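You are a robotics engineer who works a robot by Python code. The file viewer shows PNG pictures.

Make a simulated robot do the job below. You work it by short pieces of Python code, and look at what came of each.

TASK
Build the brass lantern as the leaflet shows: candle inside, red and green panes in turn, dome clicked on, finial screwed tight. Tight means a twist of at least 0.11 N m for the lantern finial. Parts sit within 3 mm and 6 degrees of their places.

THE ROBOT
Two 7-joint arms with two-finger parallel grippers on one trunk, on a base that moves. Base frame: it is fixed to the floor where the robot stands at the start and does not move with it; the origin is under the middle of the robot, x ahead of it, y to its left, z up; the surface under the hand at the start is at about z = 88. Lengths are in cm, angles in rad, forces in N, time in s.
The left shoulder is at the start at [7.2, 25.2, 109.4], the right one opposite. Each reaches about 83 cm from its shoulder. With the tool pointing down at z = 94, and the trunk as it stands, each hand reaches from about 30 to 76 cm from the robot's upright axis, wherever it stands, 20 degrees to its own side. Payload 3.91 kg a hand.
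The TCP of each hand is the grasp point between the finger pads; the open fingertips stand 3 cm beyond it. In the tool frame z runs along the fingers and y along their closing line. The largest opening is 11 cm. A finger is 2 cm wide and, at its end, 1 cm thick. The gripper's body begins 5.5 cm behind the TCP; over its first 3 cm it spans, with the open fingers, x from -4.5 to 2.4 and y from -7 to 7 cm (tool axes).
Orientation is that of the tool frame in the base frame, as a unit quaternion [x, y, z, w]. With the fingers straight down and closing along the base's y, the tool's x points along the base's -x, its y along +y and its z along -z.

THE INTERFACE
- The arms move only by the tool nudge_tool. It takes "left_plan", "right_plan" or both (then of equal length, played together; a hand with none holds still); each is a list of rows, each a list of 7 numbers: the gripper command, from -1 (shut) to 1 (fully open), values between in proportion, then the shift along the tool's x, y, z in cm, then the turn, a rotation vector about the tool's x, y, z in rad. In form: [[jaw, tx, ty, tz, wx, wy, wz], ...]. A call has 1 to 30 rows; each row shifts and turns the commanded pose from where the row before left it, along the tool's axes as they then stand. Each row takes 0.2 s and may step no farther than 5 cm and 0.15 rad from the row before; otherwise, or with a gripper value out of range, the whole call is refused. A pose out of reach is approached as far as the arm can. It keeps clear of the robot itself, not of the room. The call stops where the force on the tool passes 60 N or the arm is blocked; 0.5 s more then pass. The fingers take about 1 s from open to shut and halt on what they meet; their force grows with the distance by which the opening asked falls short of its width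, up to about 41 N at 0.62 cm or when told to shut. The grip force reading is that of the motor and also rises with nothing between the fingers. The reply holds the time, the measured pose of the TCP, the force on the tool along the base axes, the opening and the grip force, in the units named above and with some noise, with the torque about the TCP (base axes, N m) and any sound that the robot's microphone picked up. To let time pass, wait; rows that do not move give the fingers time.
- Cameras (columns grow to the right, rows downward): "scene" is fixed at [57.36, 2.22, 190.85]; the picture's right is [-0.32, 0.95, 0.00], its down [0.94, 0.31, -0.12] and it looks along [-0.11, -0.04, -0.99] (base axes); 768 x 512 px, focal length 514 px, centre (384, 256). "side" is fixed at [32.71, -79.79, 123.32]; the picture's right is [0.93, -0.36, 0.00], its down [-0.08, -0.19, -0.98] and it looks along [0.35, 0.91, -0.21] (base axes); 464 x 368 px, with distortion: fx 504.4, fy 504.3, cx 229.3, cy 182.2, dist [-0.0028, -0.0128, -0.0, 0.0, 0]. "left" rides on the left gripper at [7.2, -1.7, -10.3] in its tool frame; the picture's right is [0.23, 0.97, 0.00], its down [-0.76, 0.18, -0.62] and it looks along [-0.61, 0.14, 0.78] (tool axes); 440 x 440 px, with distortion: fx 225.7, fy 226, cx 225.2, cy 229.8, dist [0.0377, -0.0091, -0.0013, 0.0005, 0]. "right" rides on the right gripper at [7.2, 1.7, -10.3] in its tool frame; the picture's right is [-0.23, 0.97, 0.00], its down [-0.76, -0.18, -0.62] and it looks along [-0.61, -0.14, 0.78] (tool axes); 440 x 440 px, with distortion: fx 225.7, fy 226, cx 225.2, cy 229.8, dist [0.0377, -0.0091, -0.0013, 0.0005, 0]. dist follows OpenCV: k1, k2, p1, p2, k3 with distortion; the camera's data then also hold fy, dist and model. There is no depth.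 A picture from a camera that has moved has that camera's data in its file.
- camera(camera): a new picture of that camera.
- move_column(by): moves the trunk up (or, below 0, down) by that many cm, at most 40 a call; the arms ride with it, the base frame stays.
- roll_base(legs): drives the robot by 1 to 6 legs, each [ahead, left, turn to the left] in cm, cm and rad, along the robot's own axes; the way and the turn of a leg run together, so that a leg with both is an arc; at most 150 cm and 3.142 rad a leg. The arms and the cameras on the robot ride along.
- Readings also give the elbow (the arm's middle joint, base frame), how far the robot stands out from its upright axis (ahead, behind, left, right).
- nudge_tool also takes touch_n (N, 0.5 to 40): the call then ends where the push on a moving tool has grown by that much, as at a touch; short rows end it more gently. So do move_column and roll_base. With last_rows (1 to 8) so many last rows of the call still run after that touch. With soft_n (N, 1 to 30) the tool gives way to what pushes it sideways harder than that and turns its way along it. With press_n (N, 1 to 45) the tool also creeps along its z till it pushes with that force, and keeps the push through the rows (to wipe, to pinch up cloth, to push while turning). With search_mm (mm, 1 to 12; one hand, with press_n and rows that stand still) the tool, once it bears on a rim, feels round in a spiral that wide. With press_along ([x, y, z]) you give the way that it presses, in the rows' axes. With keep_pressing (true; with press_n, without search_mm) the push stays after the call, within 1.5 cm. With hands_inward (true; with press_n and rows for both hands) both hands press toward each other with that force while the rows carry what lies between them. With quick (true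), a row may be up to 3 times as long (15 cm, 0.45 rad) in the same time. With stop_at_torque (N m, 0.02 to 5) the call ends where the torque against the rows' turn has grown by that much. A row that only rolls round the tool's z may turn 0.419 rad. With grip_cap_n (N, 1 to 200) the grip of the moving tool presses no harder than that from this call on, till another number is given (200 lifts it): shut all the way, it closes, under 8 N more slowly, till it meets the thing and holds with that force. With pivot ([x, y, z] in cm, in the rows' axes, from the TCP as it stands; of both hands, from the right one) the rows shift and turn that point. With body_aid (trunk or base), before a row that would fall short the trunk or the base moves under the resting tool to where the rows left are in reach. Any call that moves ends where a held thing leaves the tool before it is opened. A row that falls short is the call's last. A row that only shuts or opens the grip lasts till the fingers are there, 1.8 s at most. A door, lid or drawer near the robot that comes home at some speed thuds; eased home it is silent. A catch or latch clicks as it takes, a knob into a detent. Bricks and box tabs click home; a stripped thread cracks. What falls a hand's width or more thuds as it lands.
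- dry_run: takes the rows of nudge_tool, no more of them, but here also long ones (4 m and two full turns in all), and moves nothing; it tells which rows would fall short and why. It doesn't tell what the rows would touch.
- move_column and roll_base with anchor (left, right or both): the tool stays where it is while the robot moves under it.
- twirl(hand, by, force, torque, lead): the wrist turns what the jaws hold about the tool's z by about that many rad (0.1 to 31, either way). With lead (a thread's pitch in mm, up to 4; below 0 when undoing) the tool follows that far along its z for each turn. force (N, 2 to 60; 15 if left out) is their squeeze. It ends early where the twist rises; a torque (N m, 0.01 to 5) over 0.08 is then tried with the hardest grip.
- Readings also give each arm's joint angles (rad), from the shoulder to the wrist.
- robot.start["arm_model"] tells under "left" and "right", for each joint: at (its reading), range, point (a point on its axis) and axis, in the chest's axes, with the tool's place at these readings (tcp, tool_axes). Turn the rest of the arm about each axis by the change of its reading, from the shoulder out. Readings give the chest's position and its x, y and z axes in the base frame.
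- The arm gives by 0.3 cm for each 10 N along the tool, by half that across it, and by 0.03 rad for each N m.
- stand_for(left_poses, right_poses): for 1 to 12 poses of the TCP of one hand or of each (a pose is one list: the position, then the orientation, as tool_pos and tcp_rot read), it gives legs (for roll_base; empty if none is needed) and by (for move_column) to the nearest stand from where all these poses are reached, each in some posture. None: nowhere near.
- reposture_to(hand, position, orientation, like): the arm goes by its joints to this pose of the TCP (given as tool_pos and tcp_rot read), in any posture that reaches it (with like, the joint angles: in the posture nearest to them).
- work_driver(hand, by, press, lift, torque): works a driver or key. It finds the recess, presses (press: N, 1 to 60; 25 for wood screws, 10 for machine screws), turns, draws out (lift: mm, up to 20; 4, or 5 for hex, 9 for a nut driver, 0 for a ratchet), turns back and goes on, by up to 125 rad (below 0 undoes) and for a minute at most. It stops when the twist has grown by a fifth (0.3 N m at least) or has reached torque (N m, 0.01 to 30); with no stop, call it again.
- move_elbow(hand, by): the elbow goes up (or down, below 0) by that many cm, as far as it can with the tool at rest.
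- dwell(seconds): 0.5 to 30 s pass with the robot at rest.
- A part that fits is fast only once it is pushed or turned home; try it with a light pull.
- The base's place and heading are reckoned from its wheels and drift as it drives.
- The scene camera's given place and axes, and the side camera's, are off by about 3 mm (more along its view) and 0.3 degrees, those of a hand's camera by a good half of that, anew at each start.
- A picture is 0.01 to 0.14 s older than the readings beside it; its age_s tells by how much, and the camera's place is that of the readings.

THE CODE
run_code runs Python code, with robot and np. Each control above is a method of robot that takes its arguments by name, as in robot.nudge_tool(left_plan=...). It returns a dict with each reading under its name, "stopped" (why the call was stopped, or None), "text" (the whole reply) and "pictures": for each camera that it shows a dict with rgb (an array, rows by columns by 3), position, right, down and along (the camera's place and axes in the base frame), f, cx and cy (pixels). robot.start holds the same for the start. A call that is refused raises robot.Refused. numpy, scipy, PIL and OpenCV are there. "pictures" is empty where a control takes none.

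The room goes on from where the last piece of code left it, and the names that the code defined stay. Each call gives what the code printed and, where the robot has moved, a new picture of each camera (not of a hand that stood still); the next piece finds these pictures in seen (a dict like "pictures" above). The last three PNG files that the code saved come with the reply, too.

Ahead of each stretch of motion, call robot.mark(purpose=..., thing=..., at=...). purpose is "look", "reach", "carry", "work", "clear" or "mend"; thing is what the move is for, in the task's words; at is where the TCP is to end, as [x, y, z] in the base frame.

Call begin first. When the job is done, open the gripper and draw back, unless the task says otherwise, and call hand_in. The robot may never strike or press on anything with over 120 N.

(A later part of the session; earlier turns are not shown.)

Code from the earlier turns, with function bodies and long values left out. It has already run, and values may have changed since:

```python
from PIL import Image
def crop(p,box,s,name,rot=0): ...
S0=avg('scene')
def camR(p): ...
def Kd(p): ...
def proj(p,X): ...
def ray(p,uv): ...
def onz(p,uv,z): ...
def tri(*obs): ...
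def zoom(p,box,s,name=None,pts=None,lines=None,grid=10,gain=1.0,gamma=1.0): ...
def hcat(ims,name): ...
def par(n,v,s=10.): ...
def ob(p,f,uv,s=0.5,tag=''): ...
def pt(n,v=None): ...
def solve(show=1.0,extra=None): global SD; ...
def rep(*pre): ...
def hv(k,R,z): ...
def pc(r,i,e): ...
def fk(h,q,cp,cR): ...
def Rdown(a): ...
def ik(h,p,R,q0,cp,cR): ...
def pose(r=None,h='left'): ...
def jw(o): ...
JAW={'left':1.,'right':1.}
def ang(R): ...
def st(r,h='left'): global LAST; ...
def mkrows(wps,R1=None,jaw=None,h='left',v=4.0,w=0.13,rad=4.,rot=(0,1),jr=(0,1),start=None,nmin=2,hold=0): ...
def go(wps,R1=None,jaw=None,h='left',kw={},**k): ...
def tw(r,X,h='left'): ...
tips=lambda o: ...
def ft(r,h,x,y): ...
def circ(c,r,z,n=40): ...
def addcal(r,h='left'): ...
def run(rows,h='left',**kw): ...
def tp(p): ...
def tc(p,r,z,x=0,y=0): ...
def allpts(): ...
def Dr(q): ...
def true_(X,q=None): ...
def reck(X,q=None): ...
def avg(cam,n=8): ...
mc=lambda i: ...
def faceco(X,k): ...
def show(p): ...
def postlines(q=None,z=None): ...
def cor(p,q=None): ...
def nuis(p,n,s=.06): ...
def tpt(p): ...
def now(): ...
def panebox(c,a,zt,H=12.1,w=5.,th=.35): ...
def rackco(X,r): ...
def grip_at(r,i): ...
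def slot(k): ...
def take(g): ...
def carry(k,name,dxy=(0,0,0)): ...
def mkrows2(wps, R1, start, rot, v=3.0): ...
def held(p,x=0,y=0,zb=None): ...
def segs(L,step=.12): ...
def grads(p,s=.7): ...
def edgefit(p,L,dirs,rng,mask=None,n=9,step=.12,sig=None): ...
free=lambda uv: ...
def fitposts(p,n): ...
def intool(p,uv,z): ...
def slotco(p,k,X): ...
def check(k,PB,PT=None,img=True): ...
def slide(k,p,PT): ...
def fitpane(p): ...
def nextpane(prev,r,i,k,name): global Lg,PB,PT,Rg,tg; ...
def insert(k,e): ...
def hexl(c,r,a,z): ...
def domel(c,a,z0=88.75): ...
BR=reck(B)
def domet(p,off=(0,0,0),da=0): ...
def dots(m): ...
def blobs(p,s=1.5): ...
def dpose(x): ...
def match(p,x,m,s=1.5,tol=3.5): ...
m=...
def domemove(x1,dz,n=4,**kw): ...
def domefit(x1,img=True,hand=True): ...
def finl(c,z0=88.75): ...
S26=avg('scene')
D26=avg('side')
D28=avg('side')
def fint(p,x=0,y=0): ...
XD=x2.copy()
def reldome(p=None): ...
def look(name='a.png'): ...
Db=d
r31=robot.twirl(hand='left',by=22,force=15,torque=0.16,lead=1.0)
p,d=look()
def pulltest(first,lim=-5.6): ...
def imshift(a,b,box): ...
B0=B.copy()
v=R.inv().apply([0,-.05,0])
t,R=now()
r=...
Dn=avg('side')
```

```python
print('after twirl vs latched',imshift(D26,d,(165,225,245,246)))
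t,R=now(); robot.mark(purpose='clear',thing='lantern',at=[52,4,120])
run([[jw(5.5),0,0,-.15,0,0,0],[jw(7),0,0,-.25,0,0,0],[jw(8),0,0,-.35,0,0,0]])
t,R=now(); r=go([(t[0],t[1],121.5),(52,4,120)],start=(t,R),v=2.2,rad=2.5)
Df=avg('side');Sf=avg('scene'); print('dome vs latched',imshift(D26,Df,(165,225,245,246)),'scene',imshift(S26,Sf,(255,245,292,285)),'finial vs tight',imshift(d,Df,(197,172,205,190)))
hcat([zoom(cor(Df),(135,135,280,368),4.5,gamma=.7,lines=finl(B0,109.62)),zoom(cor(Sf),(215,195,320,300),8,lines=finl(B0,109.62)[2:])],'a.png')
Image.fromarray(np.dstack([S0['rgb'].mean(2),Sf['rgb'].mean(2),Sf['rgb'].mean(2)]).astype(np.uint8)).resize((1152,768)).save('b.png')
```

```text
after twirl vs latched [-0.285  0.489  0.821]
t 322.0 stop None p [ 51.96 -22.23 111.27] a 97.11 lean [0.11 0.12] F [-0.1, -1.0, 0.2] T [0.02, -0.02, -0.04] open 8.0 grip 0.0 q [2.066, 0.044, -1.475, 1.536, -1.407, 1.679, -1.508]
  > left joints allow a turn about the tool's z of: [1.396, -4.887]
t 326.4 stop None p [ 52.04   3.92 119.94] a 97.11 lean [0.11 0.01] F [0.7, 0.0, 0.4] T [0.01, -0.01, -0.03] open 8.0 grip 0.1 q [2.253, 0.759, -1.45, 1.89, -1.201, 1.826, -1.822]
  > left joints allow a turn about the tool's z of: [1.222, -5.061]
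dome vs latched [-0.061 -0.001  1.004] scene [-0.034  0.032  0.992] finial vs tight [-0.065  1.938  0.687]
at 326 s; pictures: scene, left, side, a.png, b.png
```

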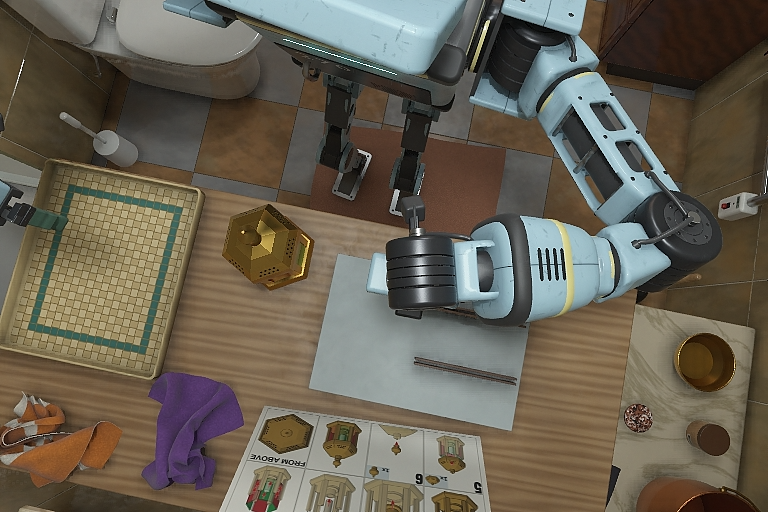

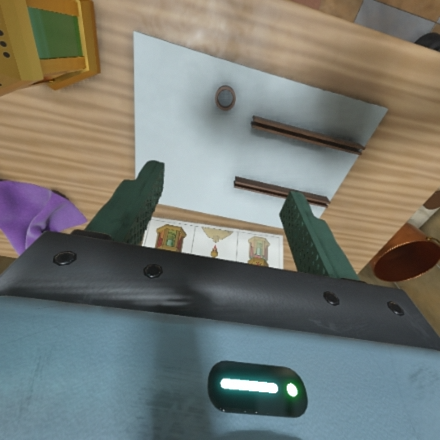

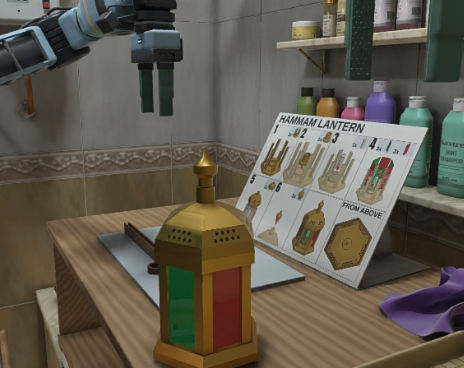

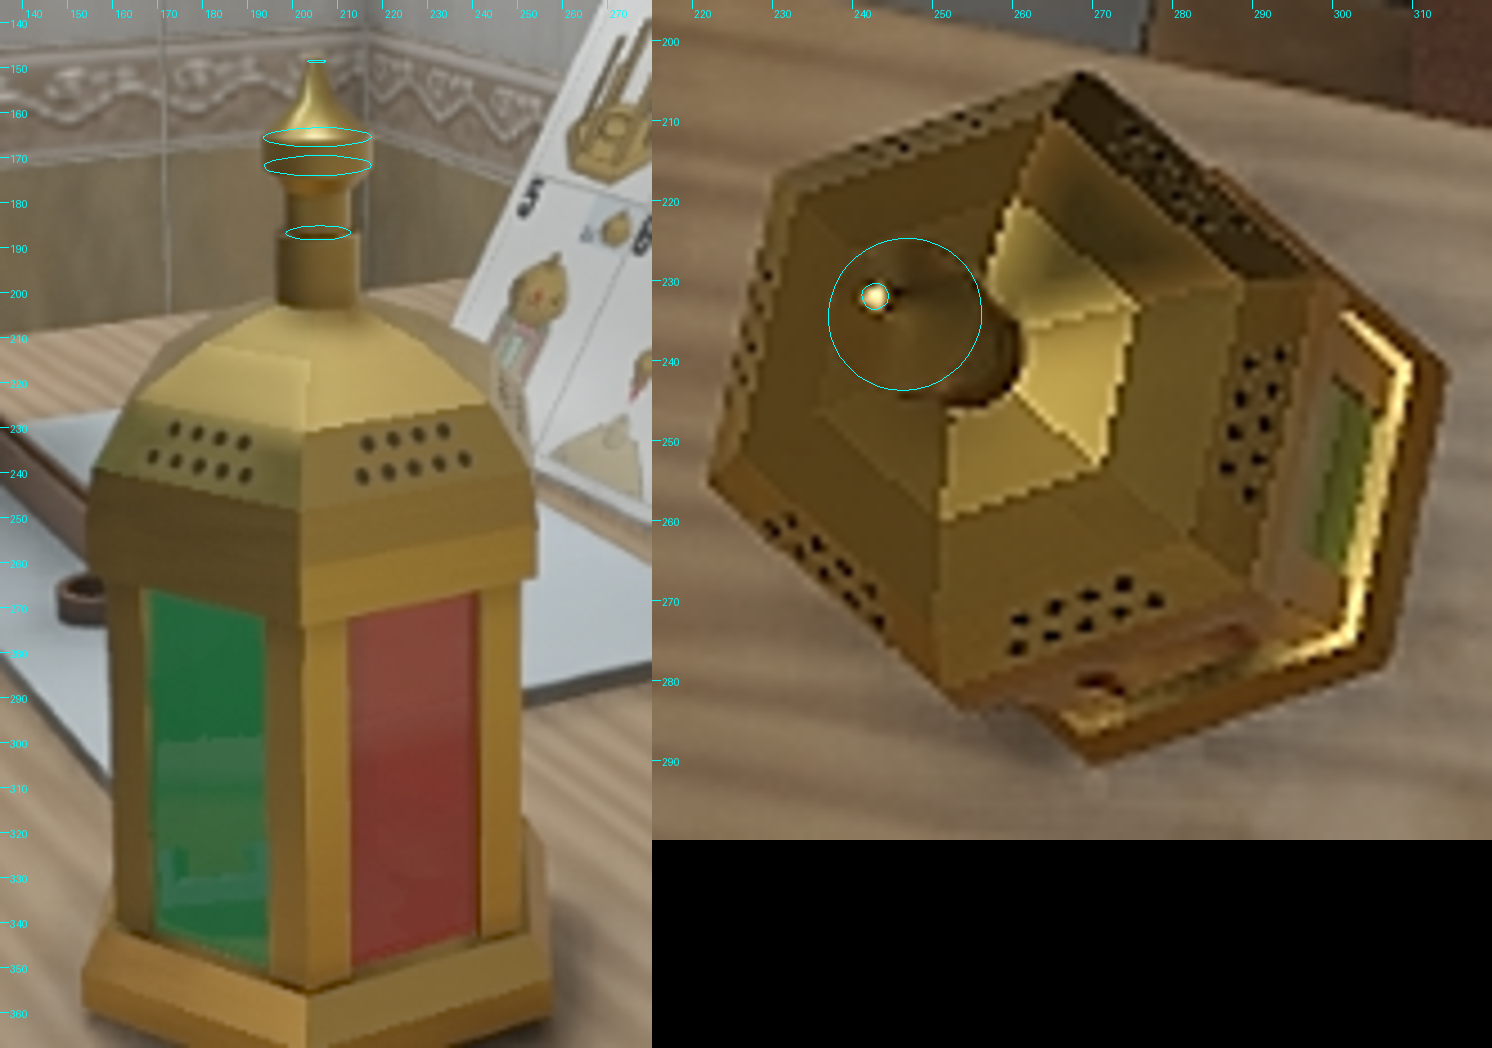

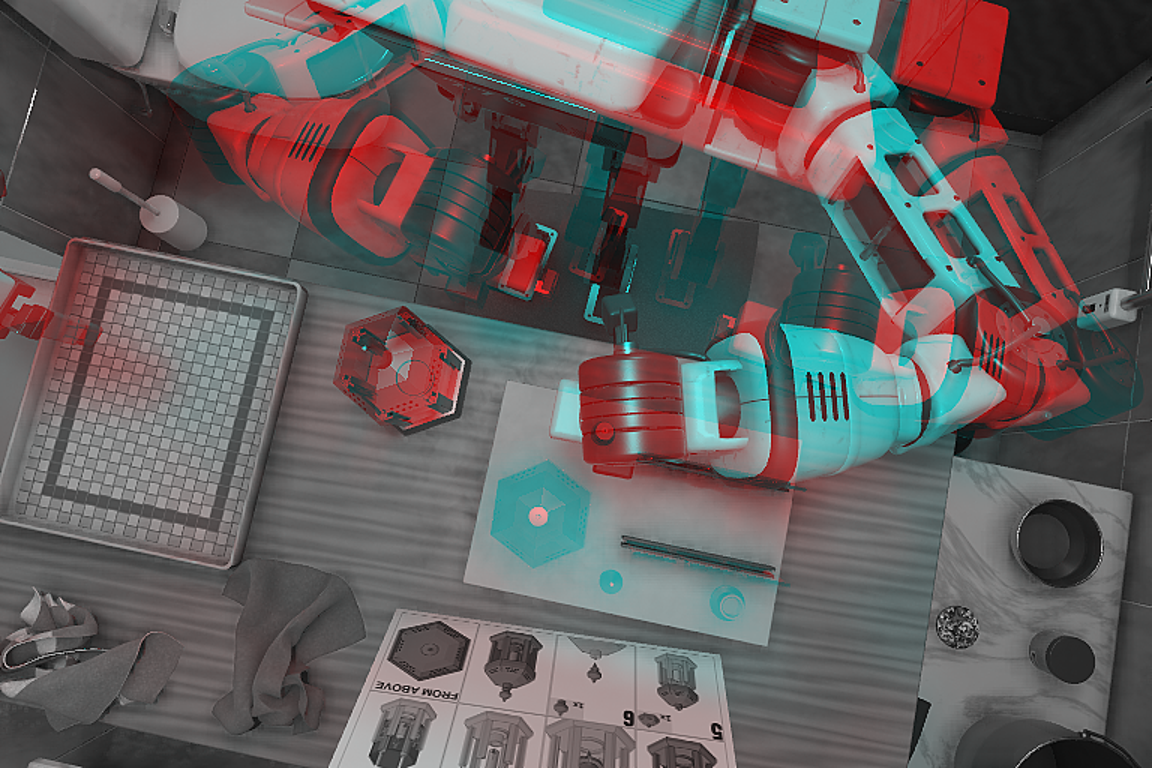

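```python
X=dots(m)[0]; ref=None
for n,P_ in [('latched',D26),('finial over stud',D28),('finial touched',Db),('d',d),('resnap',Dn),('final',Df)]:
    ix,uv=match(P_,XD,m,1.2,2.4); e_=uv-proj(cor(P_),dpose(XD).apply(X[ix])+XD[:3]); 
    if ref is None: ref=e_
    print(n,len(ix),(e_-ref).mean(0),(e_-ref)[:9].mean(0),(e_-ref)[9:].mean(0))
hcat([zoom(cor(P_),(185,140,227,210),9,gamma=.7) for P_ in (D26,Db,d,Df)],'a.png')
print(r31['text'][-400:])
```

```text
latched 18 [0. 0.] [0. 0.] [0. 0.]
finial over stud 18 [0.014 0.036] [ 0.025 -0.005] [0.002 0.078]
finial touched 18 [0.237 0.328] [0.258 0.289] [0.215 0.368]
d 18 [-0.287  0.495] [-0.295  0.433] [-0.279  0.557]
resnap 18 [-0.052  0.054] [-0.05  -0.001] [-0.053  0.109]
final 18 [-0.063  0.012] [-0.065  0.004] [-0.062  0.019]
, 1.887, -2.314]
right_elbow: [33.41, -64.61, 134.28]
trunk travel left (down, up): [-46.2, 5.2]
robot x, y, heading: [10.1, -15.72, -0.004]
stands out: [53.2, 28.0, 31.3, 56.0]
chest position: [12.25, -15.59, 121.34]
chest axes: [[0.9479, 0.0, -0.3185], [0.0, 1.0, 0.0], [0.3185, 0.0, 0.9479]]
heard: snap
fingers rolled: 15.08
strokes: 7
stopped: the twist at the wrist rose to the torque asked for
at 326 s; pictures: a.png
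```

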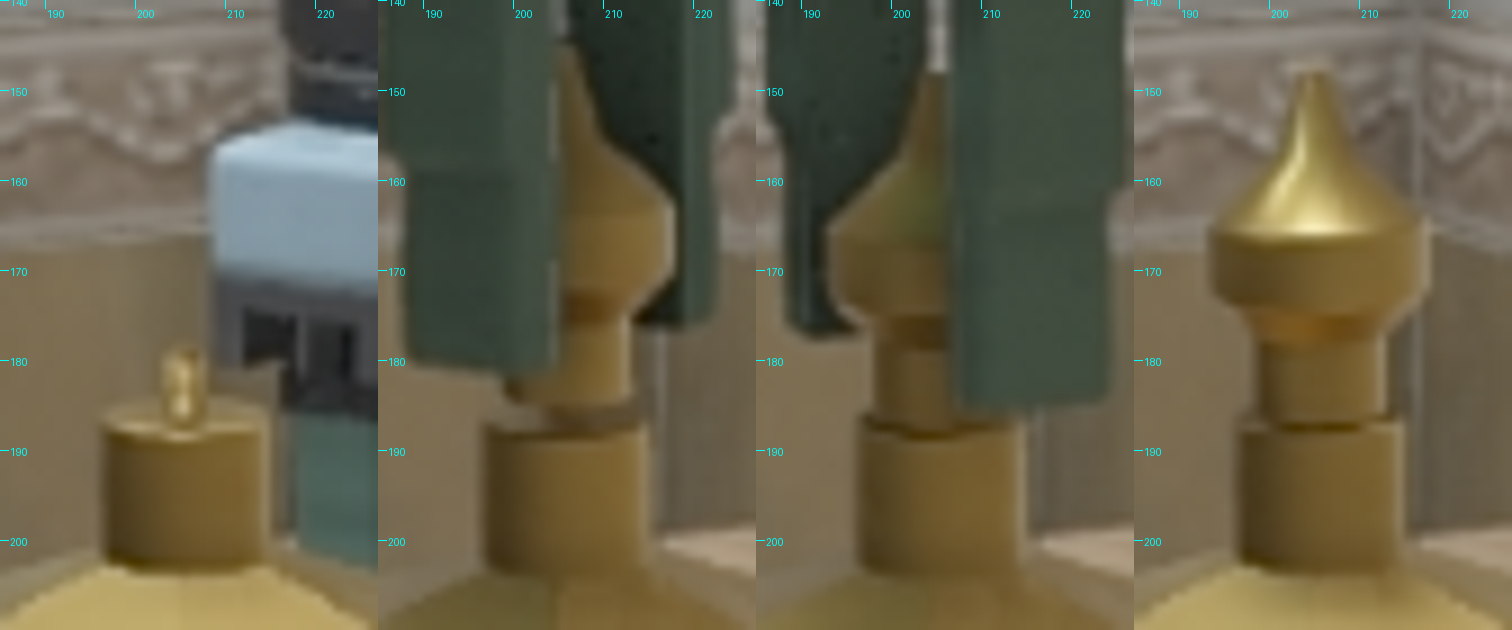

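```python
for n,P_ in [('over stud',D28),('touched',Db),('after twirl',d),('resnap',Dn),('final',Df)]:
    print(n,'base',imshift(D26,P_,(150,335,262,364))[:2],'posts',imshift(D26,P_,(155,285,255,330))[:2],'ref',imshift(D26,P_,(300,200,380,270))[:2],'rim',imshift(D26,P_,(168,258,240,277))[:2])
def tiprow(P_,x0,x1):
    a=P_['rgb'][142:154,x0:x1,2].mean(1); return a.round(0)
print(tiprow(d,204,206));print(tiprow(Df,204,206))
for P_ in (d,Df): print(P_['rgb'][172:193,201:205,0].mean(1).round(0))
```

```text
over stud base [-0.022 -0.055] posts [-0.013  0.013] ref [-0.003 -0.   ] rim [0.008 0.002]
touched base [-0.02  -0.052] posts [-0.013 -0.034] ref [-0.002 -0.   ] rim [0.161 0.252]
after twirl base [-0.005 -0.058] posts [-0.022 -0.286] ref [-0. -0.] rim [-0.294  0.439]
resnap base [ 0.002 -0.052] posts [-0.035  0.037] ref [-0.002  0.001] rim [-0.049  0.013]
final base [ 0.008 -0.027] posts [-0.007  0.01 ] ref [-0.    -0.001] rim [-0.053  0.004]
[72. 88. 84. 77. 82. 84. 29. 22. 20. 19. 19. 19.]
[74. 97. 90. 80. 83. 82. 44. 42. 39. 37. 39. 42.]
[58. 60. 61. 44. 42. 41. 43. 57. 58. 59. 59. 59. 59. 58. 58. 49. 43. 70. 71. 70. 70.]
[70. 72. 77. 86. 88. 85. 74. 68. 69. 69. 68. 68. 66. 65. 64. 44. 61. 68. 67. 67. 67.]
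at 326 s; pictures: none, as the robot has not moved
```

Request:
hand_in()

```text
Handed in.
```

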